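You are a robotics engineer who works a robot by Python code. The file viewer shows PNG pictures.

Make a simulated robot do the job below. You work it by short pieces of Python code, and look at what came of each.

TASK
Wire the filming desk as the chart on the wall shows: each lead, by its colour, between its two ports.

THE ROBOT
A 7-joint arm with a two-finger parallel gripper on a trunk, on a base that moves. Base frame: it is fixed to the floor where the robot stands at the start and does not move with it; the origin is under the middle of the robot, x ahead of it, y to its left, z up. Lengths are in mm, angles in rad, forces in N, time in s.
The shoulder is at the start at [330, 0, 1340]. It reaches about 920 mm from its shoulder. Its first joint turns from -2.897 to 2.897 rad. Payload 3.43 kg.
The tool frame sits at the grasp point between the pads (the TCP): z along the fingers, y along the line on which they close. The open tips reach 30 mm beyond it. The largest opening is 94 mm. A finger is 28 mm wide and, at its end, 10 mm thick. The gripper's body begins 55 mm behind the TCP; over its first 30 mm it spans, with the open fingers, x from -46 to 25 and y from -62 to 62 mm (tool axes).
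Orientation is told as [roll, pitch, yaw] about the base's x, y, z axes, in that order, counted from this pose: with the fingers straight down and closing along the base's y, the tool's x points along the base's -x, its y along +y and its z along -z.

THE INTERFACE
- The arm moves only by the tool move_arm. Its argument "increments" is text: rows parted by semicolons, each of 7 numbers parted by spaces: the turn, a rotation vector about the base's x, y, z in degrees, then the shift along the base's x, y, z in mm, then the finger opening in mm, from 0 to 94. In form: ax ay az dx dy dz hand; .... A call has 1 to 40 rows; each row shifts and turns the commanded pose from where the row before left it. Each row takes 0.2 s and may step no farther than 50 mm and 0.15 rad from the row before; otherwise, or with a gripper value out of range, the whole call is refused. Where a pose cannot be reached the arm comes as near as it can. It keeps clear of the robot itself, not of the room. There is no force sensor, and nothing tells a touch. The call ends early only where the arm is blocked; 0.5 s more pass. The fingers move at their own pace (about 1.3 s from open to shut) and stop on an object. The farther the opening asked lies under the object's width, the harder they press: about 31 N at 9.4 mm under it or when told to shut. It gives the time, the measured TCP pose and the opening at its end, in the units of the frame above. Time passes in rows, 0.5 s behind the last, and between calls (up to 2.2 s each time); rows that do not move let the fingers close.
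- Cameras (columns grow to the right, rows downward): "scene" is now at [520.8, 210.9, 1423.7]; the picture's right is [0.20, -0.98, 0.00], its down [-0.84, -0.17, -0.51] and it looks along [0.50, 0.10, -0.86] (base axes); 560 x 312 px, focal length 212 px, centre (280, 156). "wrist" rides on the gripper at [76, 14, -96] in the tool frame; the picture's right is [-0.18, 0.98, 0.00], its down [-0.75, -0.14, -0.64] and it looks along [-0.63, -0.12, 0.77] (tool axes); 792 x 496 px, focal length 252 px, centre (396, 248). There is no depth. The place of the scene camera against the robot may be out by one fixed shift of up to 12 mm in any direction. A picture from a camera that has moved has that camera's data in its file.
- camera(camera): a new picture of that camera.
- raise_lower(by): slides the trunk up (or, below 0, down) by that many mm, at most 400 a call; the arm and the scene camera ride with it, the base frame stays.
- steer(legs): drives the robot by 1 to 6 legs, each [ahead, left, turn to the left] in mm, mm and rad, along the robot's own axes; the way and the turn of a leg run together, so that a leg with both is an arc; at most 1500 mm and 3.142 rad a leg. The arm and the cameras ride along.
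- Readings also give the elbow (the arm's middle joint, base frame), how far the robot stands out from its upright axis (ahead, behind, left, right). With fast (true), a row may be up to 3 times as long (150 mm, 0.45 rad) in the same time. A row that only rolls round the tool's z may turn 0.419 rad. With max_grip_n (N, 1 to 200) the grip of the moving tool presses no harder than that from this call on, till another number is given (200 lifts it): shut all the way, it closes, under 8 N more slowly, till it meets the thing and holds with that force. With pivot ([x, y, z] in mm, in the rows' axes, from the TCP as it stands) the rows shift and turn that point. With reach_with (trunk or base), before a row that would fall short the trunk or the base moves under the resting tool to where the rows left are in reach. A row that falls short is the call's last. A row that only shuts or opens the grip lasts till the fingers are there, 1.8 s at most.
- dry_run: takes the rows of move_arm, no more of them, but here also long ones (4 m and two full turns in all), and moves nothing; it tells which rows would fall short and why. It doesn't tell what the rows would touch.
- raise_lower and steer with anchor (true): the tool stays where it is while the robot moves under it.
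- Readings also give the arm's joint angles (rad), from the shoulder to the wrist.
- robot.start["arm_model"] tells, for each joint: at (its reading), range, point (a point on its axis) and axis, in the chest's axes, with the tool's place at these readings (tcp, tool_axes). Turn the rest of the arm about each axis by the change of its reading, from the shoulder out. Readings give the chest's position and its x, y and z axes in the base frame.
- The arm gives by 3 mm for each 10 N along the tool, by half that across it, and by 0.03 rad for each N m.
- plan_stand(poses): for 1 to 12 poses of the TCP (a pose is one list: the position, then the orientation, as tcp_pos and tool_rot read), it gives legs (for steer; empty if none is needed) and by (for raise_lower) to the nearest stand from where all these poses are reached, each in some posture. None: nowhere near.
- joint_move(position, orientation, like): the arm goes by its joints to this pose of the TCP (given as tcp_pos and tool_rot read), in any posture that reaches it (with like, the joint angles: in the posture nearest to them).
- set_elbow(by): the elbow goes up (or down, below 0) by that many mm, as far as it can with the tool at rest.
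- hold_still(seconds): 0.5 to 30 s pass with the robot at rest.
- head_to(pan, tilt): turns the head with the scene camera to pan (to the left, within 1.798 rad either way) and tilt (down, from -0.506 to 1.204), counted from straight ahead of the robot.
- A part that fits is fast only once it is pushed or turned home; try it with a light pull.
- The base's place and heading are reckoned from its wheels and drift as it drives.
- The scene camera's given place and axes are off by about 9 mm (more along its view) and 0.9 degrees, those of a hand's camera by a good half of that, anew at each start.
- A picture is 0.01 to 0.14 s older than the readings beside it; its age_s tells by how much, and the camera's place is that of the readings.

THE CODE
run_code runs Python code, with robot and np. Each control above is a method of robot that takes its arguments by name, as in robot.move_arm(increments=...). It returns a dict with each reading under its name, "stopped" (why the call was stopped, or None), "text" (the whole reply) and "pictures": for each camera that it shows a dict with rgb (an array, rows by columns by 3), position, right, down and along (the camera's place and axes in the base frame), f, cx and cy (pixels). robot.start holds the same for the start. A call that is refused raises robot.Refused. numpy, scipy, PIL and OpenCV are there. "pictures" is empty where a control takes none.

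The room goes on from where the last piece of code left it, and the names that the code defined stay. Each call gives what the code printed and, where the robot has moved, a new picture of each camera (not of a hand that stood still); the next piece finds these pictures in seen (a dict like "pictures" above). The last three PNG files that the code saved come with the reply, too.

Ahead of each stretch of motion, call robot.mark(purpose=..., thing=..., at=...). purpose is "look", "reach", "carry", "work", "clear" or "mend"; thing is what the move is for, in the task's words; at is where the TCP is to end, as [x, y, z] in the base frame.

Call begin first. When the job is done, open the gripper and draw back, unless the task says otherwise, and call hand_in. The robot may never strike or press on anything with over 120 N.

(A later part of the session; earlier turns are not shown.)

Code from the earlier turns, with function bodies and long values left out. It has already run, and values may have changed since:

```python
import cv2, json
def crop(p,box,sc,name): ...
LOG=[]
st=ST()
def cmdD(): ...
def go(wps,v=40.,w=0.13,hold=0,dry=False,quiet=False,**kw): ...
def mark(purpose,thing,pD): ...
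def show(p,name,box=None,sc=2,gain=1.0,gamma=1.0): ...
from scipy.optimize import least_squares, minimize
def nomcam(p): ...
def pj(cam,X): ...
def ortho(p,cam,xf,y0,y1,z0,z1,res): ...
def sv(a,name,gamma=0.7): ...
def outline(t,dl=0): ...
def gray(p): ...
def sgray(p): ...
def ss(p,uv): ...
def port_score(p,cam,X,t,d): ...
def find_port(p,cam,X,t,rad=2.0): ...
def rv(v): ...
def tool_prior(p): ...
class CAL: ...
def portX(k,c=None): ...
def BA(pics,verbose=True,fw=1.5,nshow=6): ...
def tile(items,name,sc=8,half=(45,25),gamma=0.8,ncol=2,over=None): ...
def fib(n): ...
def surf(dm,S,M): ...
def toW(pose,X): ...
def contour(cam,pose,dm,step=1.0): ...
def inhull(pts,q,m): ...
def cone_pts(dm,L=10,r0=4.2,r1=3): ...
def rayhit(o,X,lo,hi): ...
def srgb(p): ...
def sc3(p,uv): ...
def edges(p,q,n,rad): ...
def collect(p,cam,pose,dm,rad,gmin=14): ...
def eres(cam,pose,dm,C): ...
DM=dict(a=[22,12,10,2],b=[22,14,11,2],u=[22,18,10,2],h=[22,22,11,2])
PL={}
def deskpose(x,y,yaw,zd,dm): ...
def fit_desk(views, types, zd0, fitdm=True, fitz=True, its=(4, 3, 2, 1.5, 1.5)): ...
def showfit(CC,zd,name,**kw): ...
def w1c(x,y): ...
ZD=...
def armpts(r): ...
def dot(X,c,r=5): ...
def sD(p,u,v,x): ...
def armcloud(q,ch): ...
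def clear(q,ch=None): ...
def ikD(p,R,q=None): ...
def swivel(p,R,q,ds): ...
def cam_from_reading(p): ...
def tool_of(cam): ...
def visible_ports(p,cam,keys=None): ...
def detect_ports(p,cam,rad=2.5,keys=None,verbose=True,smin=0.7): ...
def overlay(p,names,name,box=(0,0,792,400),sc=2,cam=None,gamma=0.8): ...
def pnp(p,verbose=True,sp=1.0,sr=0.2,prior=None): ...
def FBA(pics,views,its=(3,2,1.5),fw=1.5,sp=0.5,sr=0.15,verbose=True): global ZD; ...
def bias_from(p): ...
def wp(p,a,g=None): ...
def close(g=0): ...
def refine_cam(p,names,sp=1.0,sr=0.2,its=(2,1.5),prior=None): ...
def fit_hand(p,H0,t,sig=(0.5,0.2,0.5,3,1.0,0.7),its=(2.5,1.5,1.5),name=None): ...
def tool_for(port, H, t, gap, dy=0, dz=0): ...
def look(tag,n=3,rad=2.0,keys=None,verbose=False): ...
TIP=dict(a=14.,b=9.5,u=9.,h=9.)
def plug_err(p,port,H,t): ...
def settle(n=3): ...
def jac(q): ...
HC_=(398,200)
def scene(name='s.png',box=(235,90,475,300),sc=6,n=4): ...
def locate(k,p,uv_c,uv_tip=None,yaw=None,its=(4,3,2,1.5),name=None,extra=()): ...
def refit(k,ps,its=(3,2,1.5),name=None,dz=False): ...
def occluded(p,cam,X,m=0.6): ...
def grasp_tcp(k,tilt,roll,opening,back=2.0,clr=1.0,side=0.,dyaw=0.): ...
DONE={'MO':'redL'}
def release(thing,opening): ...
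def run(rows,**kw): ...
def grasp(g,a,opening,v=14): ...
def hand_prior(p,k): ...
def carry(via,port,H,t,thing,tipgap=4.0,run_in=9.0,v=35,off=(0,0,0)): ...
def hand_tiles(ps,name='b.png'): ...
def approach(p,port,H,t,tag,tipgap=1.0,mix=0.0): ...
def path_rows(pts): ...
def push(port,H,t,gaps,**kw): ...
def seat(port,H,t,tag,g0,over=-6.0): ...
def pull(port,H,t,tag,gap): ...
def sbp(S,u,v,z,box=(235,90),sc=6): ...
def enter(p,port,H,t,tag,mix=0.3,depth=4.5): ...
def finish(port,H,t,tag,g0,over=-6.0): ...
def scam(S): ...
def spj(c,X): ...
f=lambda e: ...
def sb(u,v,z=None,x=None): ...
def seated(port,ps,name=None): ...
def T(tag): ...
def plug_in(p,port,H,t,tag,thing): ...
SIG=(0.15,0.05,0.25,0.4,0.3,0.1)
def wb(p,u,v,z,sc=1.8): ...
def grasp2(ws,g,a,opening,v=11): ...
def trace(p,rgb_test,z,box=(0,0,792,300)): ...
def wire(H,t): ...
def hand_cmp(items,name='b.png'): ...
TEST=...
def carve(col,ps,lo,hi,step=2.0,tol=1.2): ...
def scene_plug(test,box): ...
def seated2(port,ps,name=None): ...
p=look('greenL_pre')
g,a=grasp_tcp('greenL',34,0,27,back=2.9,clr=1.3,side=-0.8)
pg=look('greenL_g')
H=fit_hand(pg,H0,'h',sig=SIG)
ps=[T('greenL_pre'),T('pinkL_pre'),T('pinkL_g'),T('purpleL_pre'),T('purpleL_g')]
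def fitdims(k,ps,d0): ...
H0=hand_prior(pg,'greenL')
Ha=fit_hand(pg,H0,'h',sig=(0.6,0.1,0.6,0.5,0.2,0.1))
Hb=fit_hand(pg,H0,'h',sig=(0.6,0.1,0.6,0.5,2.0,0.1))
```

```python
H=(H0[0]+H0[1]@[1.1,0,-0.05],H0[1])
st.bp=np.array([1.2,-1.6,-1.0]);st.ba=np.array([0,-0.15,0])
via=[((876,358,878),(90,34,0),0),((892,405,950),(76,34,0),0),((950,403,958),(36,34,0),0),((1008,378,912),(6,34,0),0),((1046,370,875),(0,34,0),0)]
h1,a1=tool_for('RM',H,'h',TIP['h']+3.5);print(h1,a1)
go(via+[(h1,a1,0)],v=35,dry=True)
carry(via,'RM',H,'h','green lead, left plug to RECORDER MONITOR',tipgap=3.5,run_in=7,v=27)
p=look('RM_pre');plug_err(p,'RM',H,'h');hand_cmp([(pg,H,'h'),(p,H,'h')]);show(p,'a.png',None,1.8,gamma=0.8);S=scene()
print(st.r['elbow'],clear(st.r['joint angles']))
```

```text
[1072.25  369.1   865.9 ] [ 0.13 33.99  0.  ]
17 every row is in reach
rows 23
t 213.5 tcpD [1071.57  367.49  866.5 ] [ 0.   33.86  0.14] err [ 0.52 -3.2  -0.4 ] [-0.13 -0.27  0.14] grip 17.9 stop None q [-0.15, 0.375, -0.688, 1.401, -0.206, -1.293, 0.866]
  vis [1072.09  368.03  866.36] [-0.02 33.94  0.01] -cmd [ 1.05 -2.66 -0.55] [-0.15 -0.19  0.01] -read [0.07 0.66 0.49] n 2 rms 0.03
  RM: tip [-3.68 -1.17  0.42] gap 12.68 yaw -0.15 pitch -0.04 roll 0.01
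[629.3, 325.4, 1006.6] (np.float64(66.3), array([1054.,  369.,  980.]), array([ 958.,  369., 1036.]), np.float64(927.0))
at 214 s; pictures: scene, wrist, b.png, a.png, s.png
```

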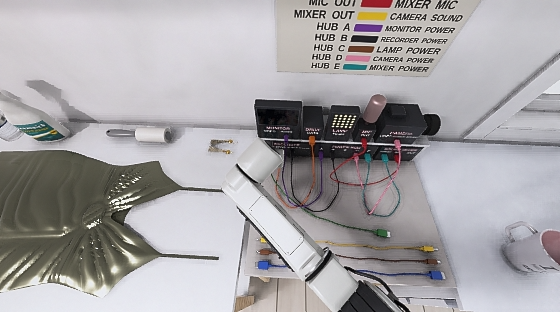

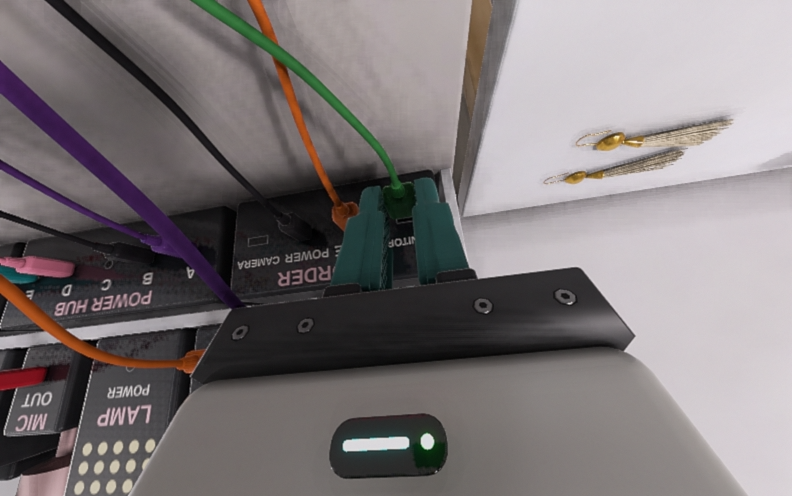

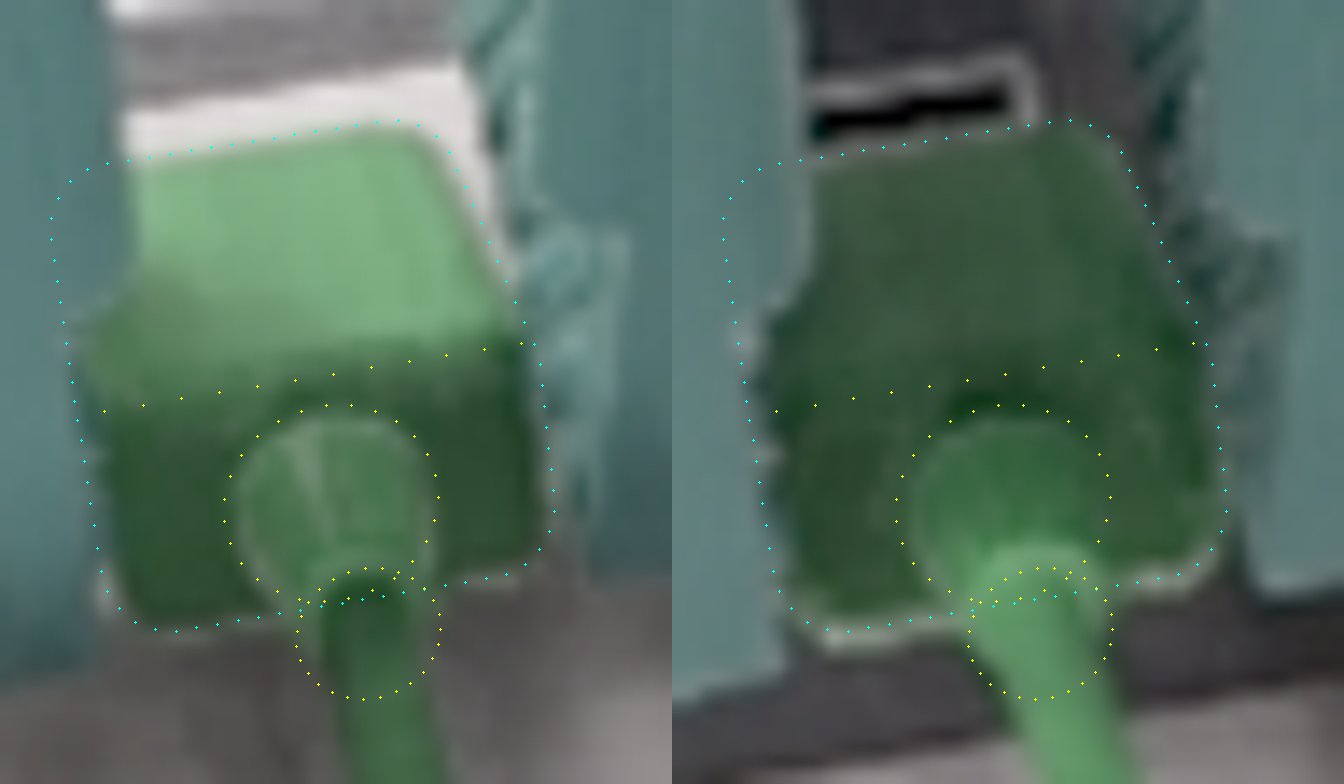

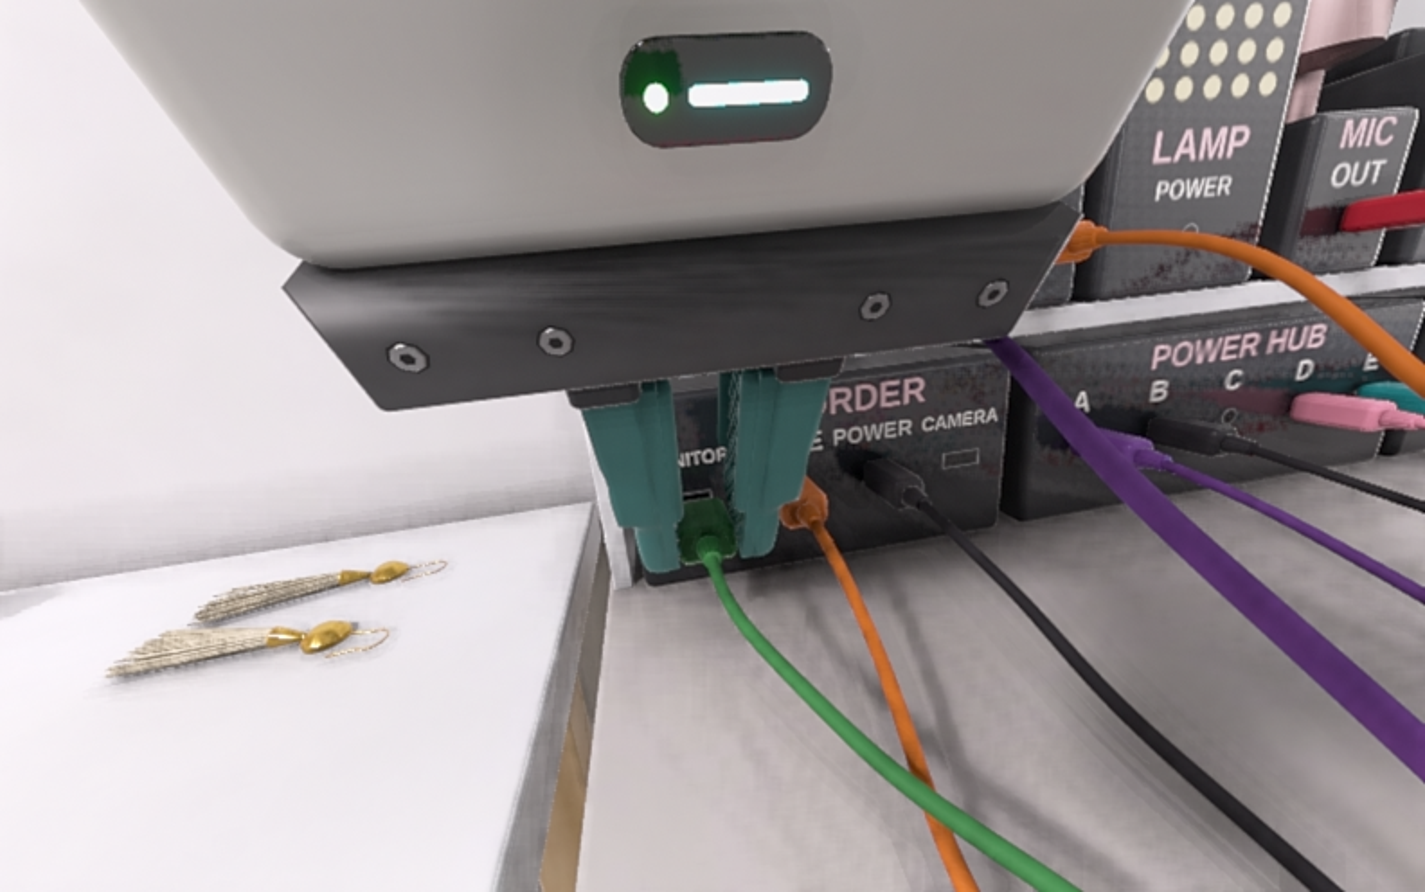

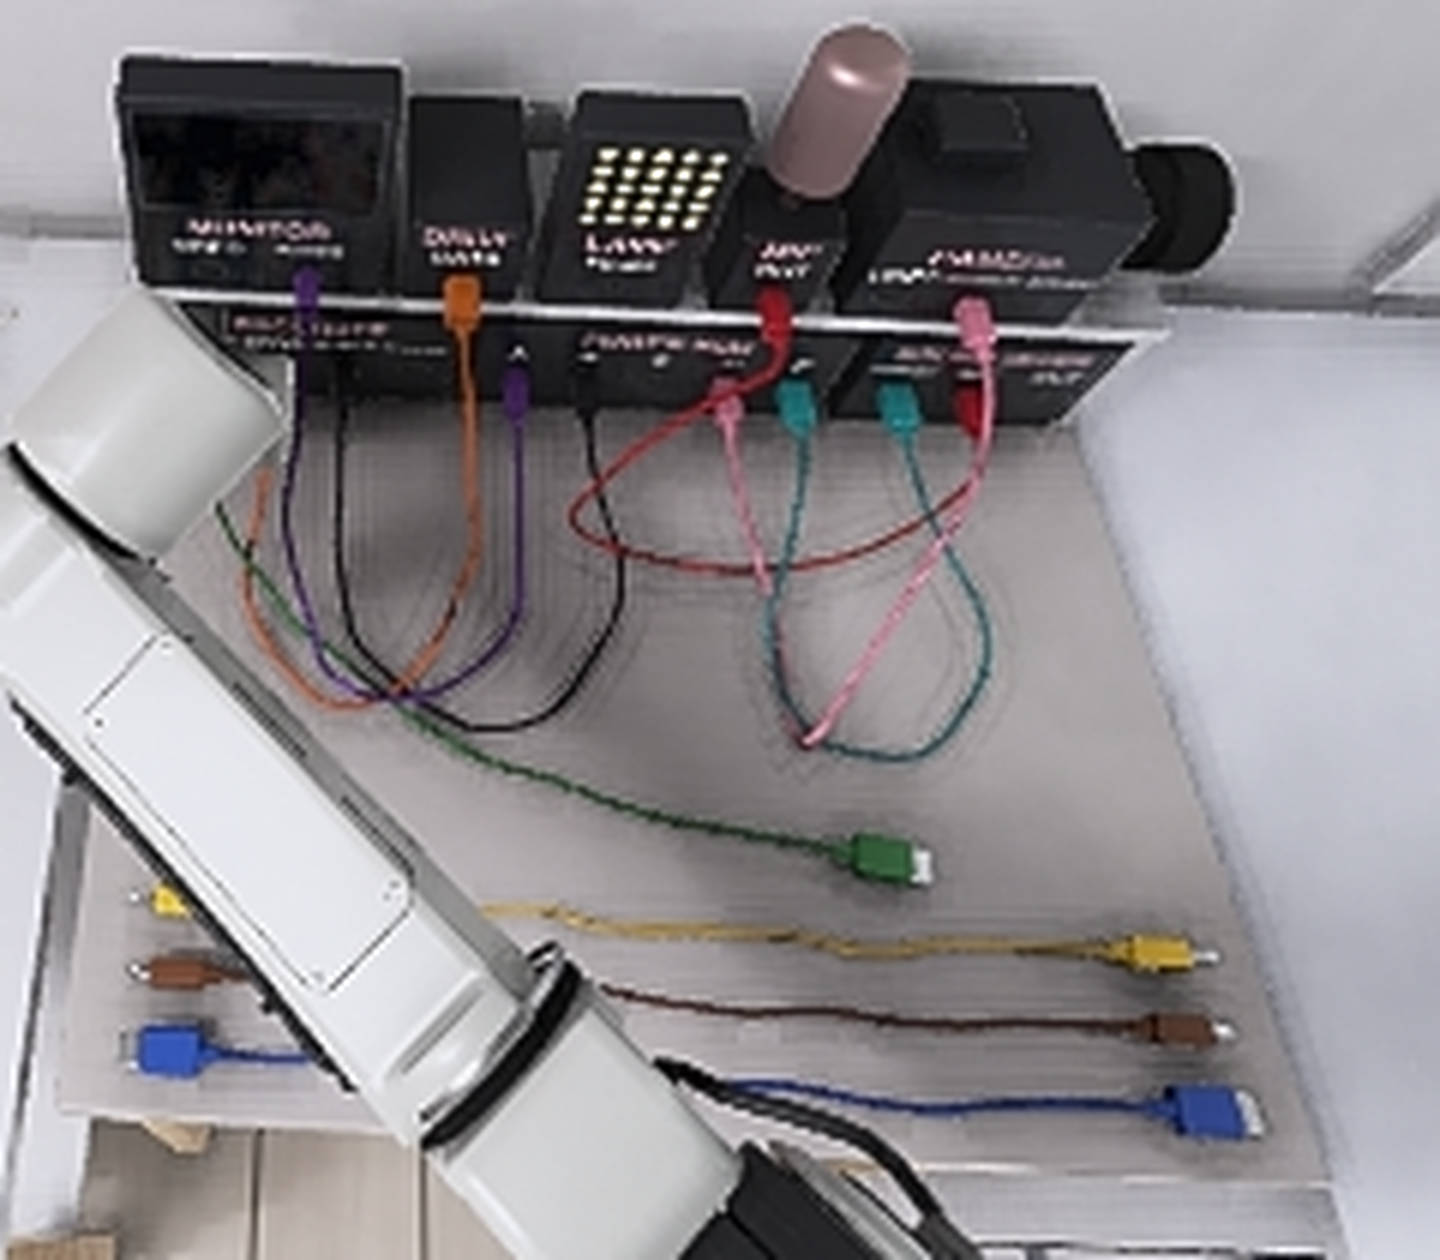

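```python
def partial_port(p,port,name=None):
    X=portX(port);cam=p['cam'];w,h=8.1,3.3
    def prof(P,n):
        d=np.arange(-2,2.01,0.05);f=lambda o:np.array([ss(p,pj(cam,P+n*(x+o))).mean() for x in d])
        s=f(0)-0.5*f(1.1)-0.5*f(-1.1);return d[s.argmax()],s.max()
    top=X+np.c_[np.zeros(10),np.linspace(-6,4,10),np.full(10,h)];rt=X+np.c_[np.zeros(5),np.full(5,-w),np.linspace(1.0,2.5,5)]
    dz,s1=prof(top,np.array([0,0,1.]));dy,s2=prof(rt,np.array([0,1.,0]))
    print('  rim seen at dy %.2f dz %.2f'%(dy,dz),round(s1,2),round(s2,2))
    if name: tile([(p,HC_)],name,sc=16,half=(26,28),ncol=1,over=[[(pj(cam,X+np.c_[np.zeros(56),outline('h')]),(255,255,0))]],gamma=0.6)
    return dy,dz
partial_port(p,'RM','b.png')
```

```text
rim seen at dy 0.30 dz -0.40 3.38 3.14
at 214 s; pictures: b.png
```

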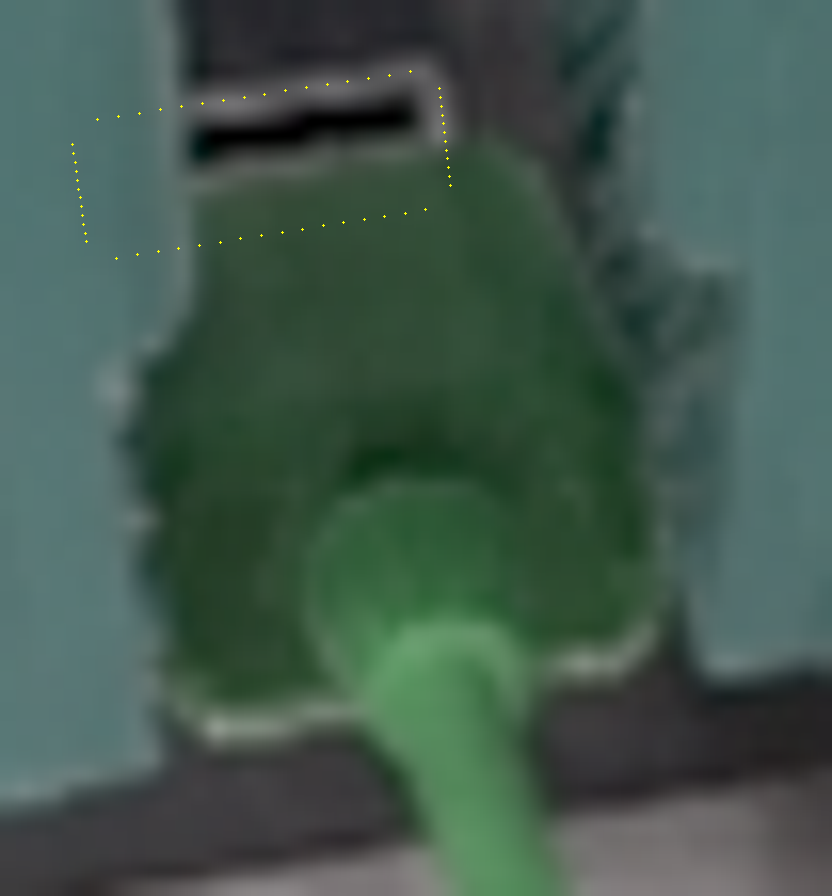

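```python
plug_in(p,'RM',H,'h','RM','green lead, left plug into RECORDER MONITOR')
partial_port(T('RM_near'),'RM')
show(LOG[-1],'a.png',None,1.8,gamma=0.8)
```

```text
RM: tip [-3.68 -1.17  0.42] gap 12.68 yaw -0.15 pitch -0.04 roll 0.01
t 214.2 tcpD [1073.48  369.5   864.7 ] [ 0.37 34.03  0.  ] err [ 0.33 -1.89 -1.91] [ 0.09 -0.15  0.01] grip 17.9 stop None q [-0.15, 0.379, -0.689, 1.393, -0.201, -1.285, 0.86]
  vis [1074.07  369.22  865.15] [ 0.43 34.01 -0.02] -cmd [ 0.92 -2.17 -1.46] [ 0.15 -0.17 -0.01] -read [0.59 0.03 0.5 ] n 2 rms 0.01
  RM: tip [-1.67  0.33 -0.73] gap 10.67 yaw 0.29 pitch 0.03 roll -0.02
  RM: tip [-1.67  0.33 -0.73] gap 10.67 yaw 0.29 pitch 0.03 roll -0.02
t 215.5 tcpD [1078.22  368.69  865.5 ] [-0.03 33.58  0.  ] err [-1.05 -2.63 -1.63] [-0.11 -0.59 -0.01] grip 17.9 stop None q [-0.155, 0.394, -0.686, 1.375, -0.192, -1.29, 0.866]
  vis [1078.41  368.97  866.34] [-0.1  33.62 -0.06] -cmd [-0.86 -2.35 -0.79] [-0.17 -0.54 -0.06] -read [0.16 0.51 0.07] n 2 rms 0.02
  RM: tip [ 2.48 -0.33  0.17] gap 6.52 yaw -0.23 pitch -0.37 roll -0.06
t 216.6 tcpD [1085.28  370.31  866.2 ] [-0.27 33.35 -0.19] err [-4.49 -1.04 -0.93] [-0.35 -0.81 -0.2 ] grip 17.6 stop None q [-0.162, 0.417, -0.682, 1.344, -0.18, -1.285, 0.871]
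  vis [1084.93  369.51  866.5 ] [-0.19 33.38 -0.22] -cmd [-4.84 -1.84 -0.63] [-0.26 -0.78 -0.23] -read [ 0.2  -0.3  -0.24] n 2 rms 0.02
  RM: tip [8.88 0.03 0.15] gap 0.12 yaw -0.33 pitch -0.61 roll -0.22
t 217.3 tcpD [1085.02  370.06  865.9 ] [ 0.06 34.09  0.14] err [ 3.07 -1.27 -1.23] [-0.01 -0.07  0.14] grip 17.6 stop None q [-0.159, 0.407, -0.681, 1.356, -0.19, -1.274, 0.867]
  vis [1084.58  369.28  866.14] [ 0.02 34.02  0.04] -cmd [ 2.62 -2.05 -0.99] [-0.05 -0.14  0.04] -read [-0.08 -0.11  0.8 ] n 2 rms 0.02
  RM: tip [8.85 0.09 0.26] gap 0.15 yaw -0.11 pitch 0.03 roll 0.04
  rim seen at dy 0.35 dz -0.35 3.59 3.38
at 217 s; pictures: scene, wrist, b.png, a.png
```

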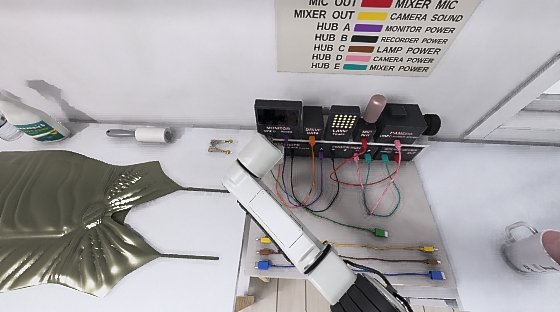

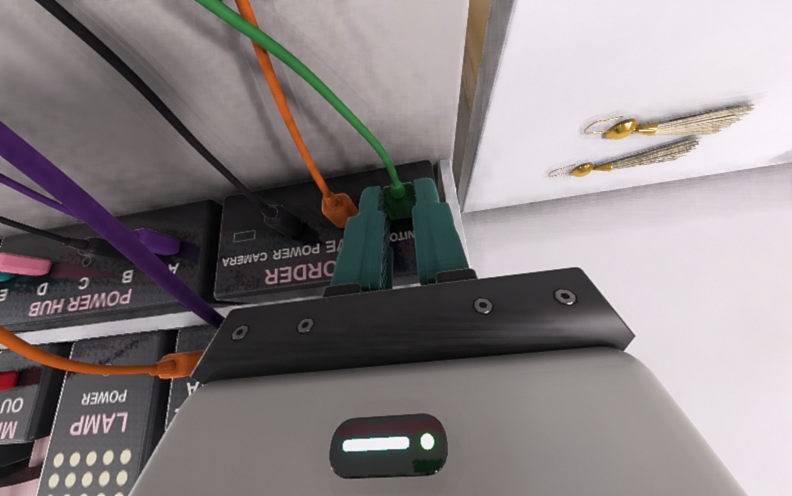

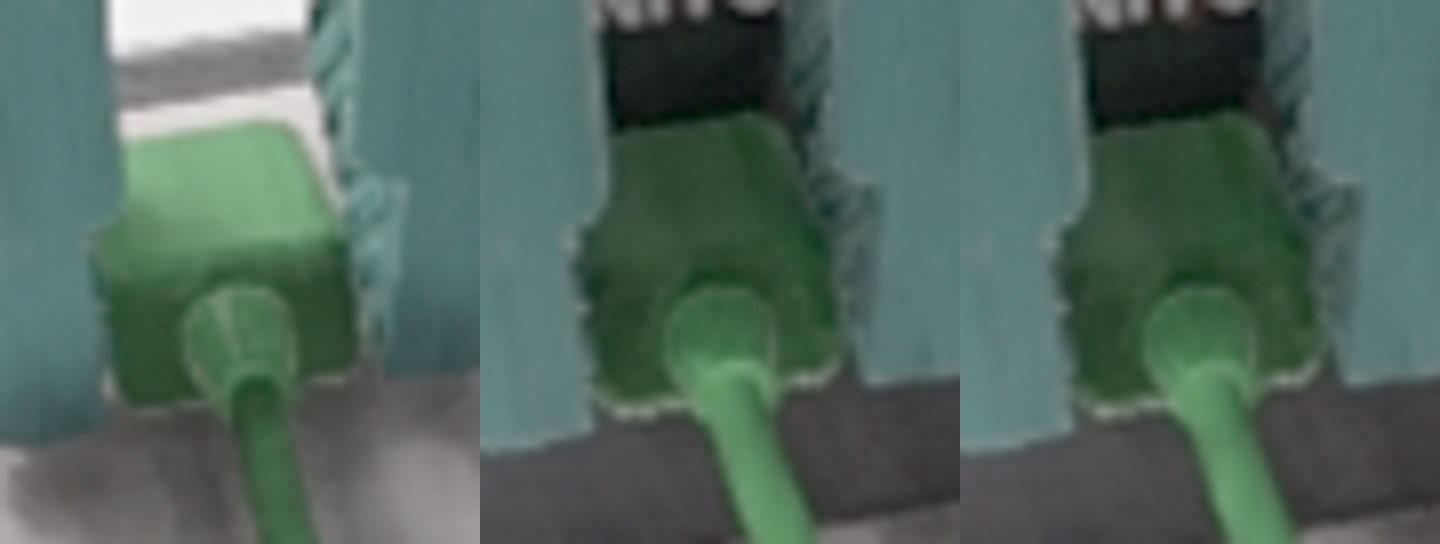

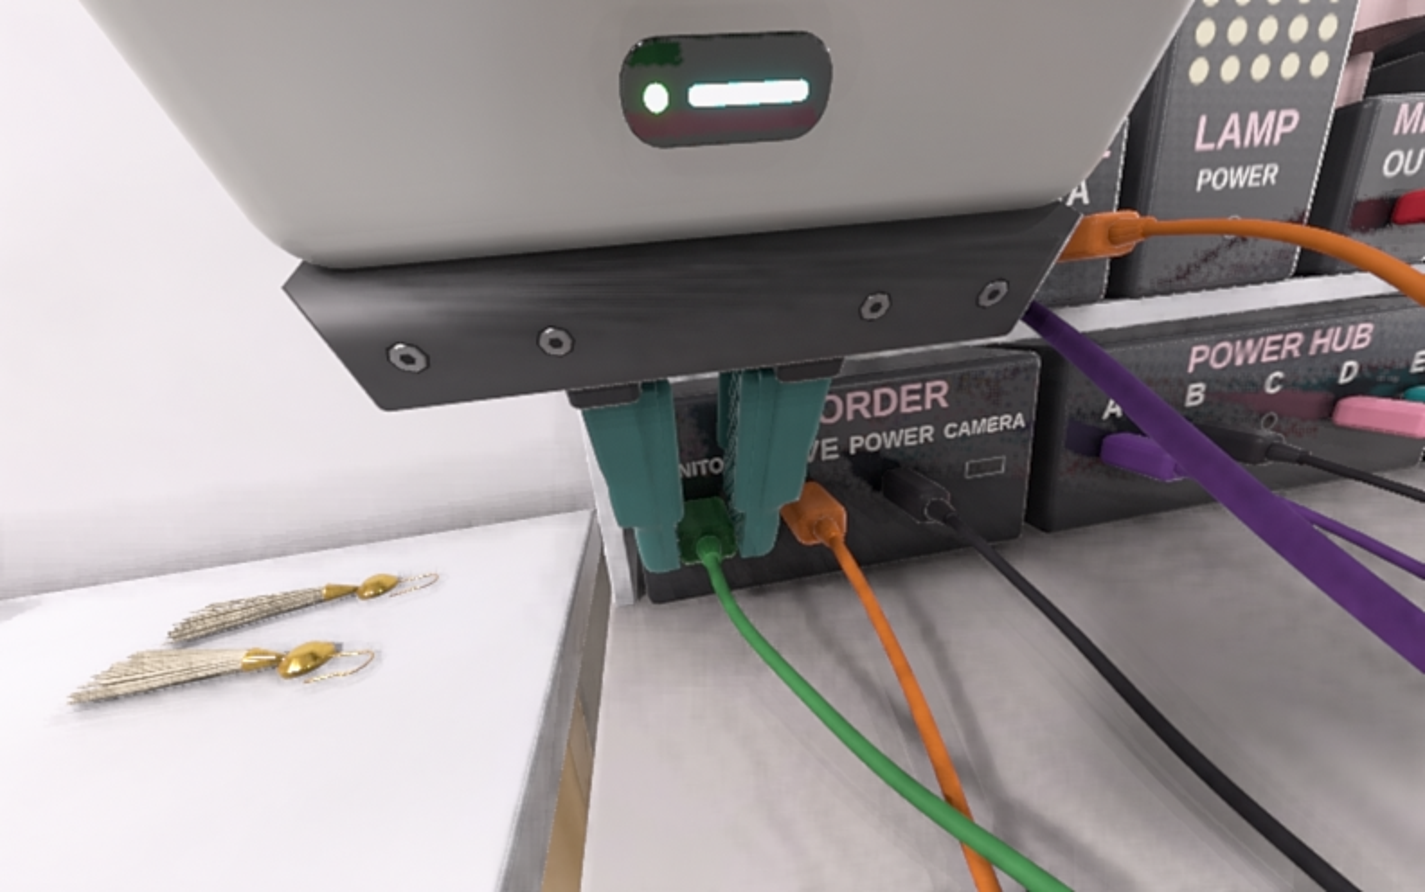

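```python
DONE['RM']=dict(H=H)
S=scene()
TEST['green']=lambda r,g,b:(g>r*1.5)&(g>b*1.3)&(g>50)
def scene_blob(col,box):
    a=S['rgb'].astype(float);m=TEST[col](a[...,0],a[...,1],a[...,2]).astype(np.uint8)
    m=cv2.morphologyEx(m,cv2.MORPH_OPEN,np.ones((3,3),np.uint8))
    v,u=np.nonzero(m);U=(u+0.5-235)*6;V=(v+0.5-90)*6;k=(U>box[0])&(U<box[2])&(V>box[1])&(V<box[3]);print(k.sum(),U[k].mean(),V[k].mean());return sb(U[k].mean(),V[k].mean(),z=ZD+6)
print(scene_blob('green',(780,800,1000,920)))
crop(S,(345,205,415,255),16,'b.png')
```

```text
48 869.5 855.625
[876.8   40.45 805.55]
at 217 s; pictures: s.png, b.png
```

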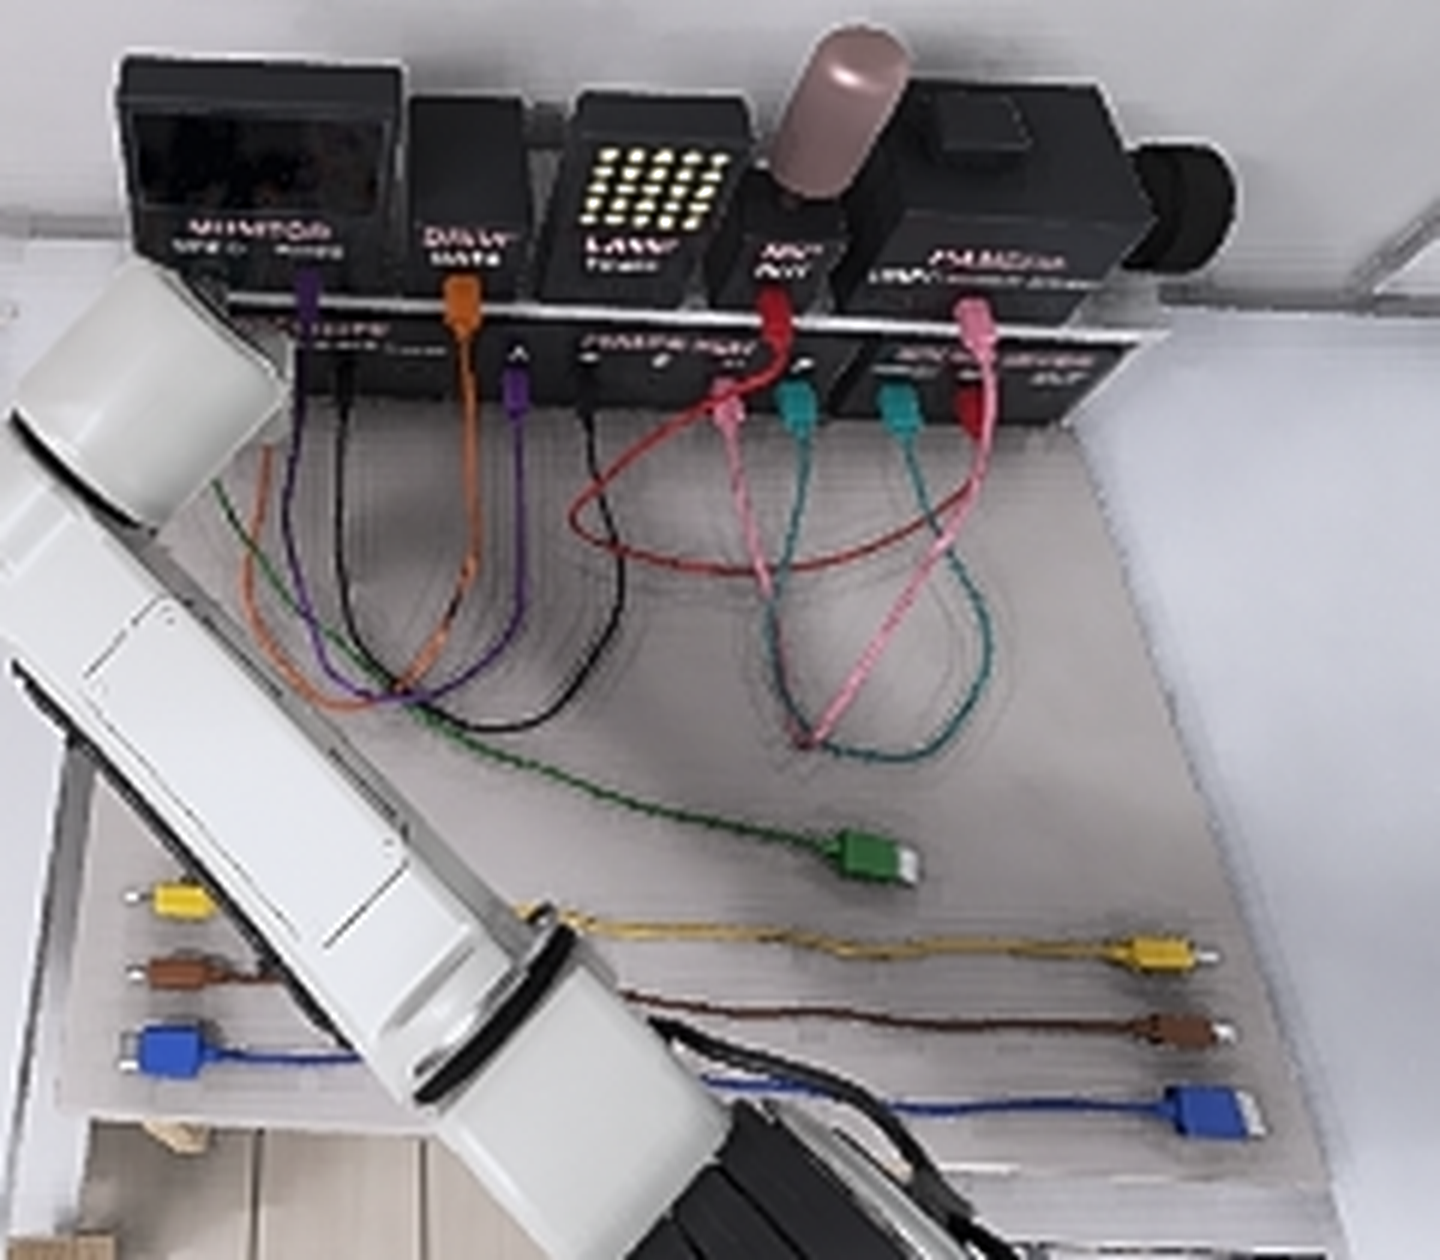

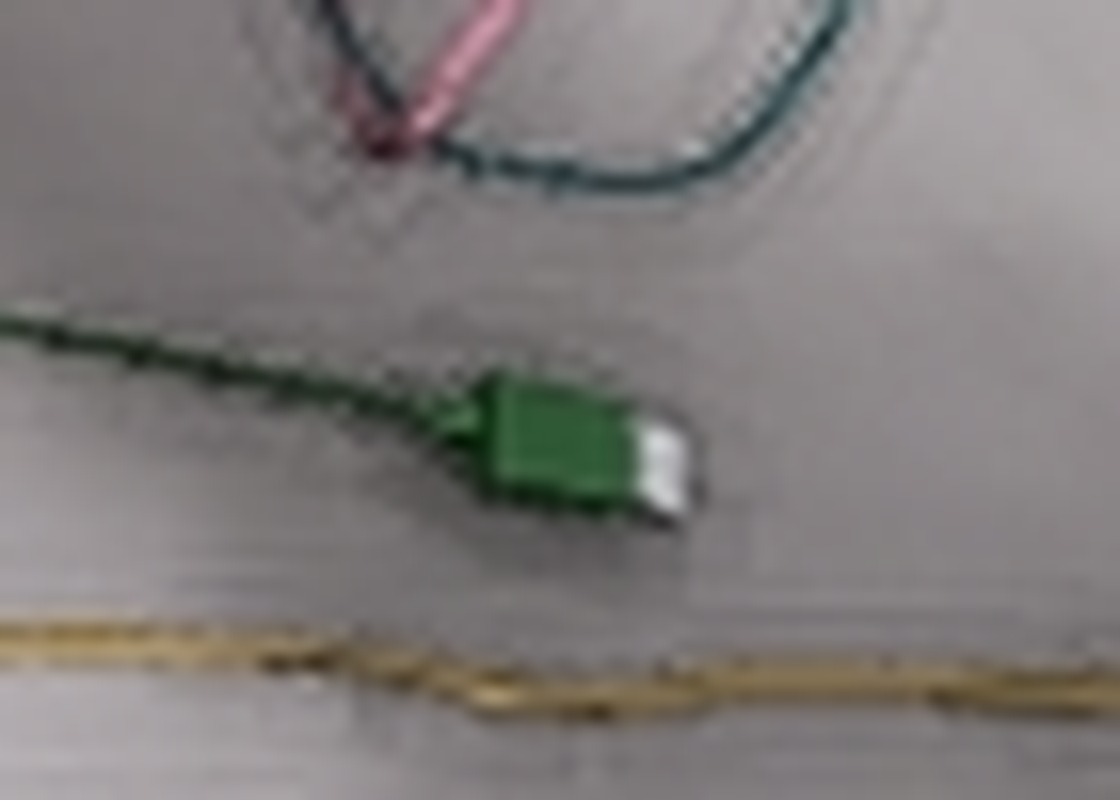

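```python
PL['greenR']=np.array([877.3,40.5,-99.])
st.bp=np.array([0.5,-2.5,-0.3]);st.ba=np.array([0,-0.1,0])
g,a=grasp_tcp('greenR',30,0,30,back=2.8,clr=1.2);print(g,a)
p0=cmdD()[0]
W=[(p0+[-22,1,32],(0,34,0),27),((1005,335,958),(-20,32,0),30),((905,130,935),(-82,30,0),30),wp(g+[1,6,26],a,30)]
go(W,v=45,dry=True)
release('green lead, left plug',27)
mark('reach','green lead, right plug',g)
go(W,v=42,hold=1)
p=look('greenR_pre');refit('greenR',[p],its=(3,2,1.5,1.5),name='b.png');show(p,'a.png',None,1.8,gamma=0.8);S=scene()
print(st.r['elbow'],clear(st.r['joint angles']))
```

```text
[879.95  57.22 833.73] [-99.  30.   0.]
18 every row is in reach
t 218.1 tcpD [1084.57  369.03  865.4 ] [ 0.03 34.03  0.09] err [ 2.62 -2.29 -1.73] [-0.04 -0.13  0.09] grip 26.7 stop None q [-0.157, 0.403, -0.681, 1.358, -0.19, -1.272, 0.867]
t 222.2 tcpD [881.41  61.07 856.4 ] [-98.93  30.08   0.1 ] err [ 0.97 -4.64 -3.63] [ 0.07 -0.02  0.1 ] grip 29.6 stop None q [-1.086, 0.028, 0.846, 1.765, -0.545, -1.946, 1.803]
  vis [881.85  61.37 856.13] [-98.89  30.08   0.08] -cmd [ 1.4  -4.35 -3.9 ] [ 0.11 -0.02  0.08] -read [ 0.5   0.43 -0.11] n 1 rms 0.00
   greenR [877.04  43.1  -99.71  -0.  ] [(102, 0.17)]
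[523.2, 271.5, 971.4] (np.float64(174.5), array([ 945.,  136., 1044.]), array([ 898.,  163., 1033.]), np.float64(914.0))
at 222 s; pictures: scene, wrist, b.png, a.png, s.png
```

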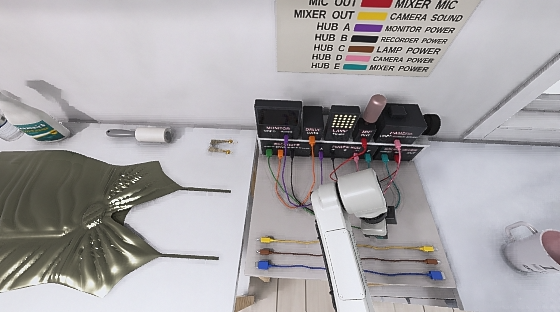

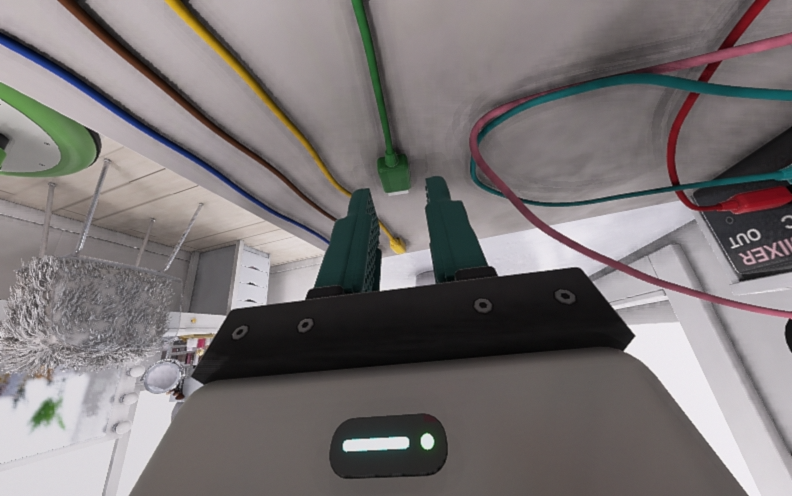

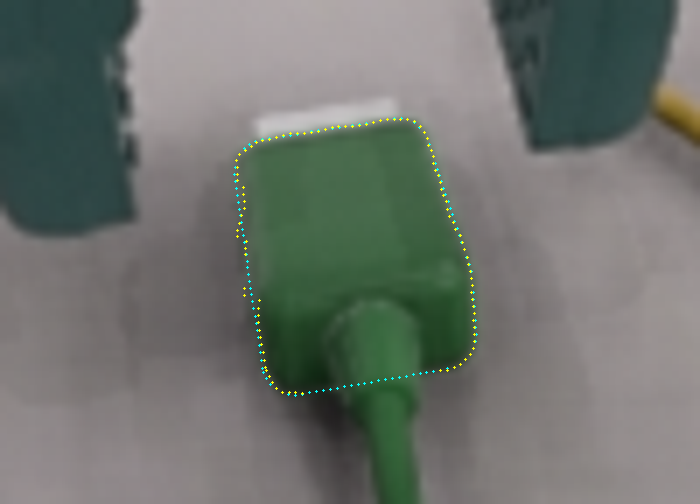

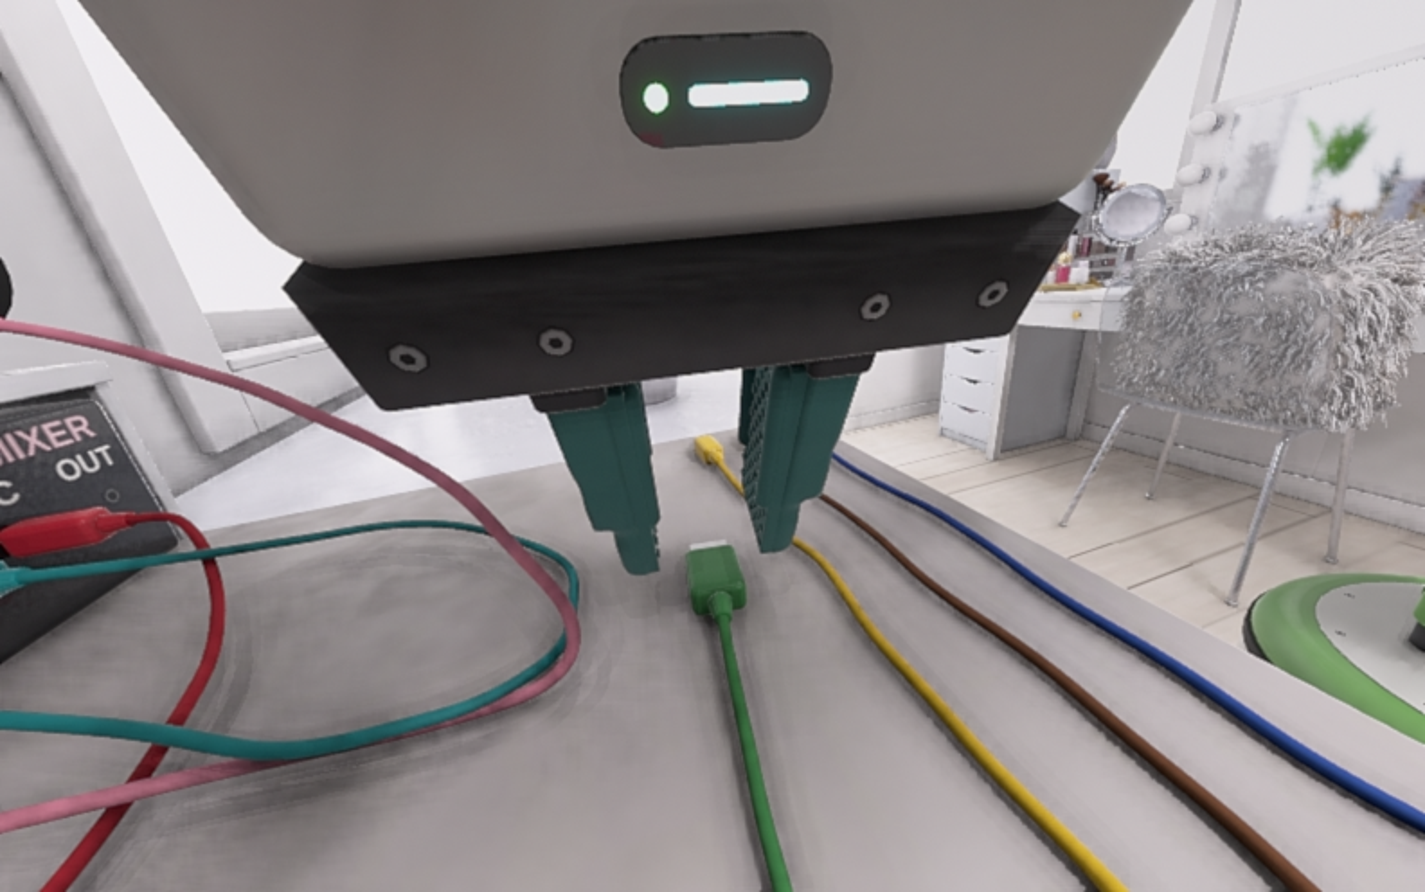

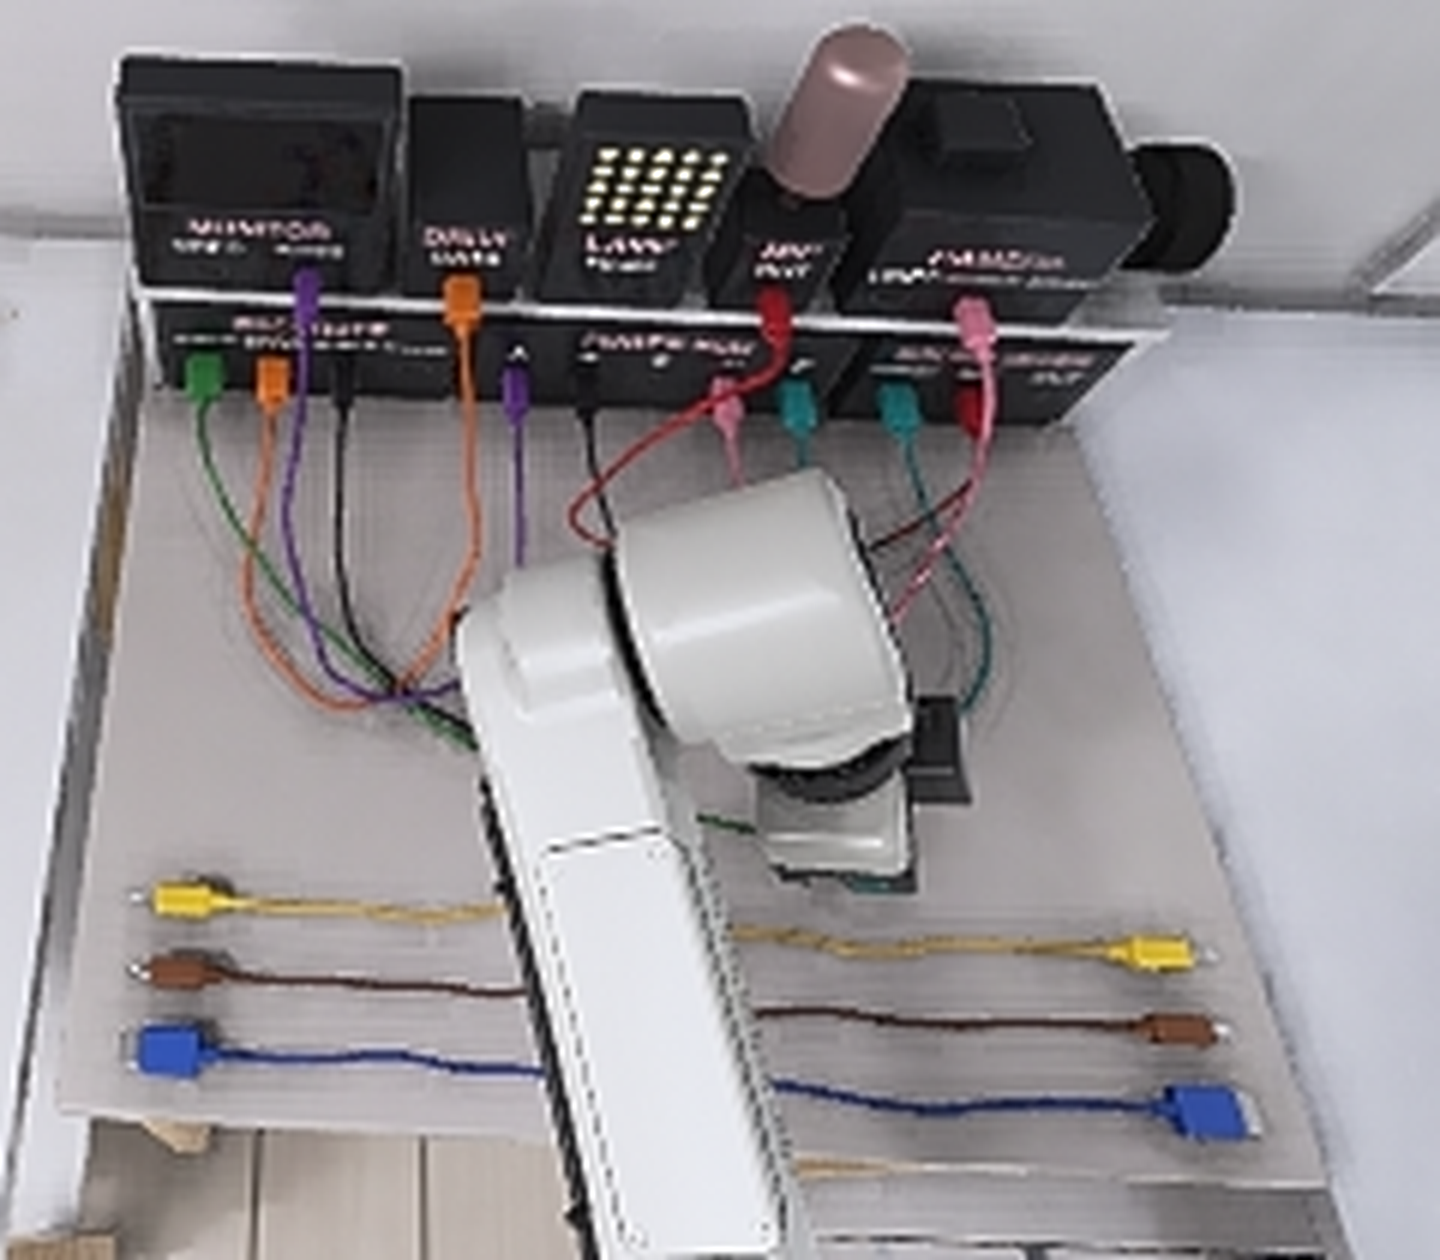

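```python
st.bp=np.array([1.0,-2.4,-1.0]);st.ba=np.array([0.05,0,0.])
g,a=grasp_tcp('greenR',30,0,28,back=2.9,clr=1.4);print(g,a)
mark('reach','green lead, right plug',g)
grasp(g,a,28)
pg=look('greenR_g');H0=hand_prior(pg,'greenR');Ha=fit_hand(pg,H0,'h',sig=(0.6,0.1,0.5,0.5,0.2,0.1))
hand_cmp([(pg,H0,'h'),(pg,Ha,'h')]);print(st.r['elbow'],clear(st.r['joint angles']))
S=scene(n=10);crop(S,(262,150,332,225),16,'a.png')
```

```text
[879.91  59.88 833.93] [-99.71  30.     0.  ]
t 223.6 tcpD [879.73  60.03 832.8 ] [-99.9   29.74  -0.1 ] err [ 0.82 -2.25 -2.13] [-0.14 -0.26 -0.1 ] grip 17.5 stop None q [-1.086, 0.003, 0.836, 1.717, -0.503, -1.906, 1.868]
  vis [879.57  59.85 833.36] [-99.96  29.69  -0.07] -cmd [ 0.66 -2.43 -1.57] [-0.2  -0.31 -0.07] -read [-0.07 -0.21  0.98] n 1 rms 0.00
  off-centre before closing 0.41 yaw diff -0.2
  finger front corner behind body front 2.9, low corner [-14.24   0.    -5.2 ]
in hand: d [ 0.62 -0.02 -0.15  0.1   0.12  0.  ] sd [0.47 0.09 0.26 0.45 0.21 0.1 ] n 45 rms 0.28
[522.6, 262.8, 967.3] (np.float64(174.2), array([ 946.,  133., 1017.]), array([ 897.,  160., 1010.]), np.float64(899.0))
at 224 s; pictures: scene, wrist, b.png, s.png, a.png
```

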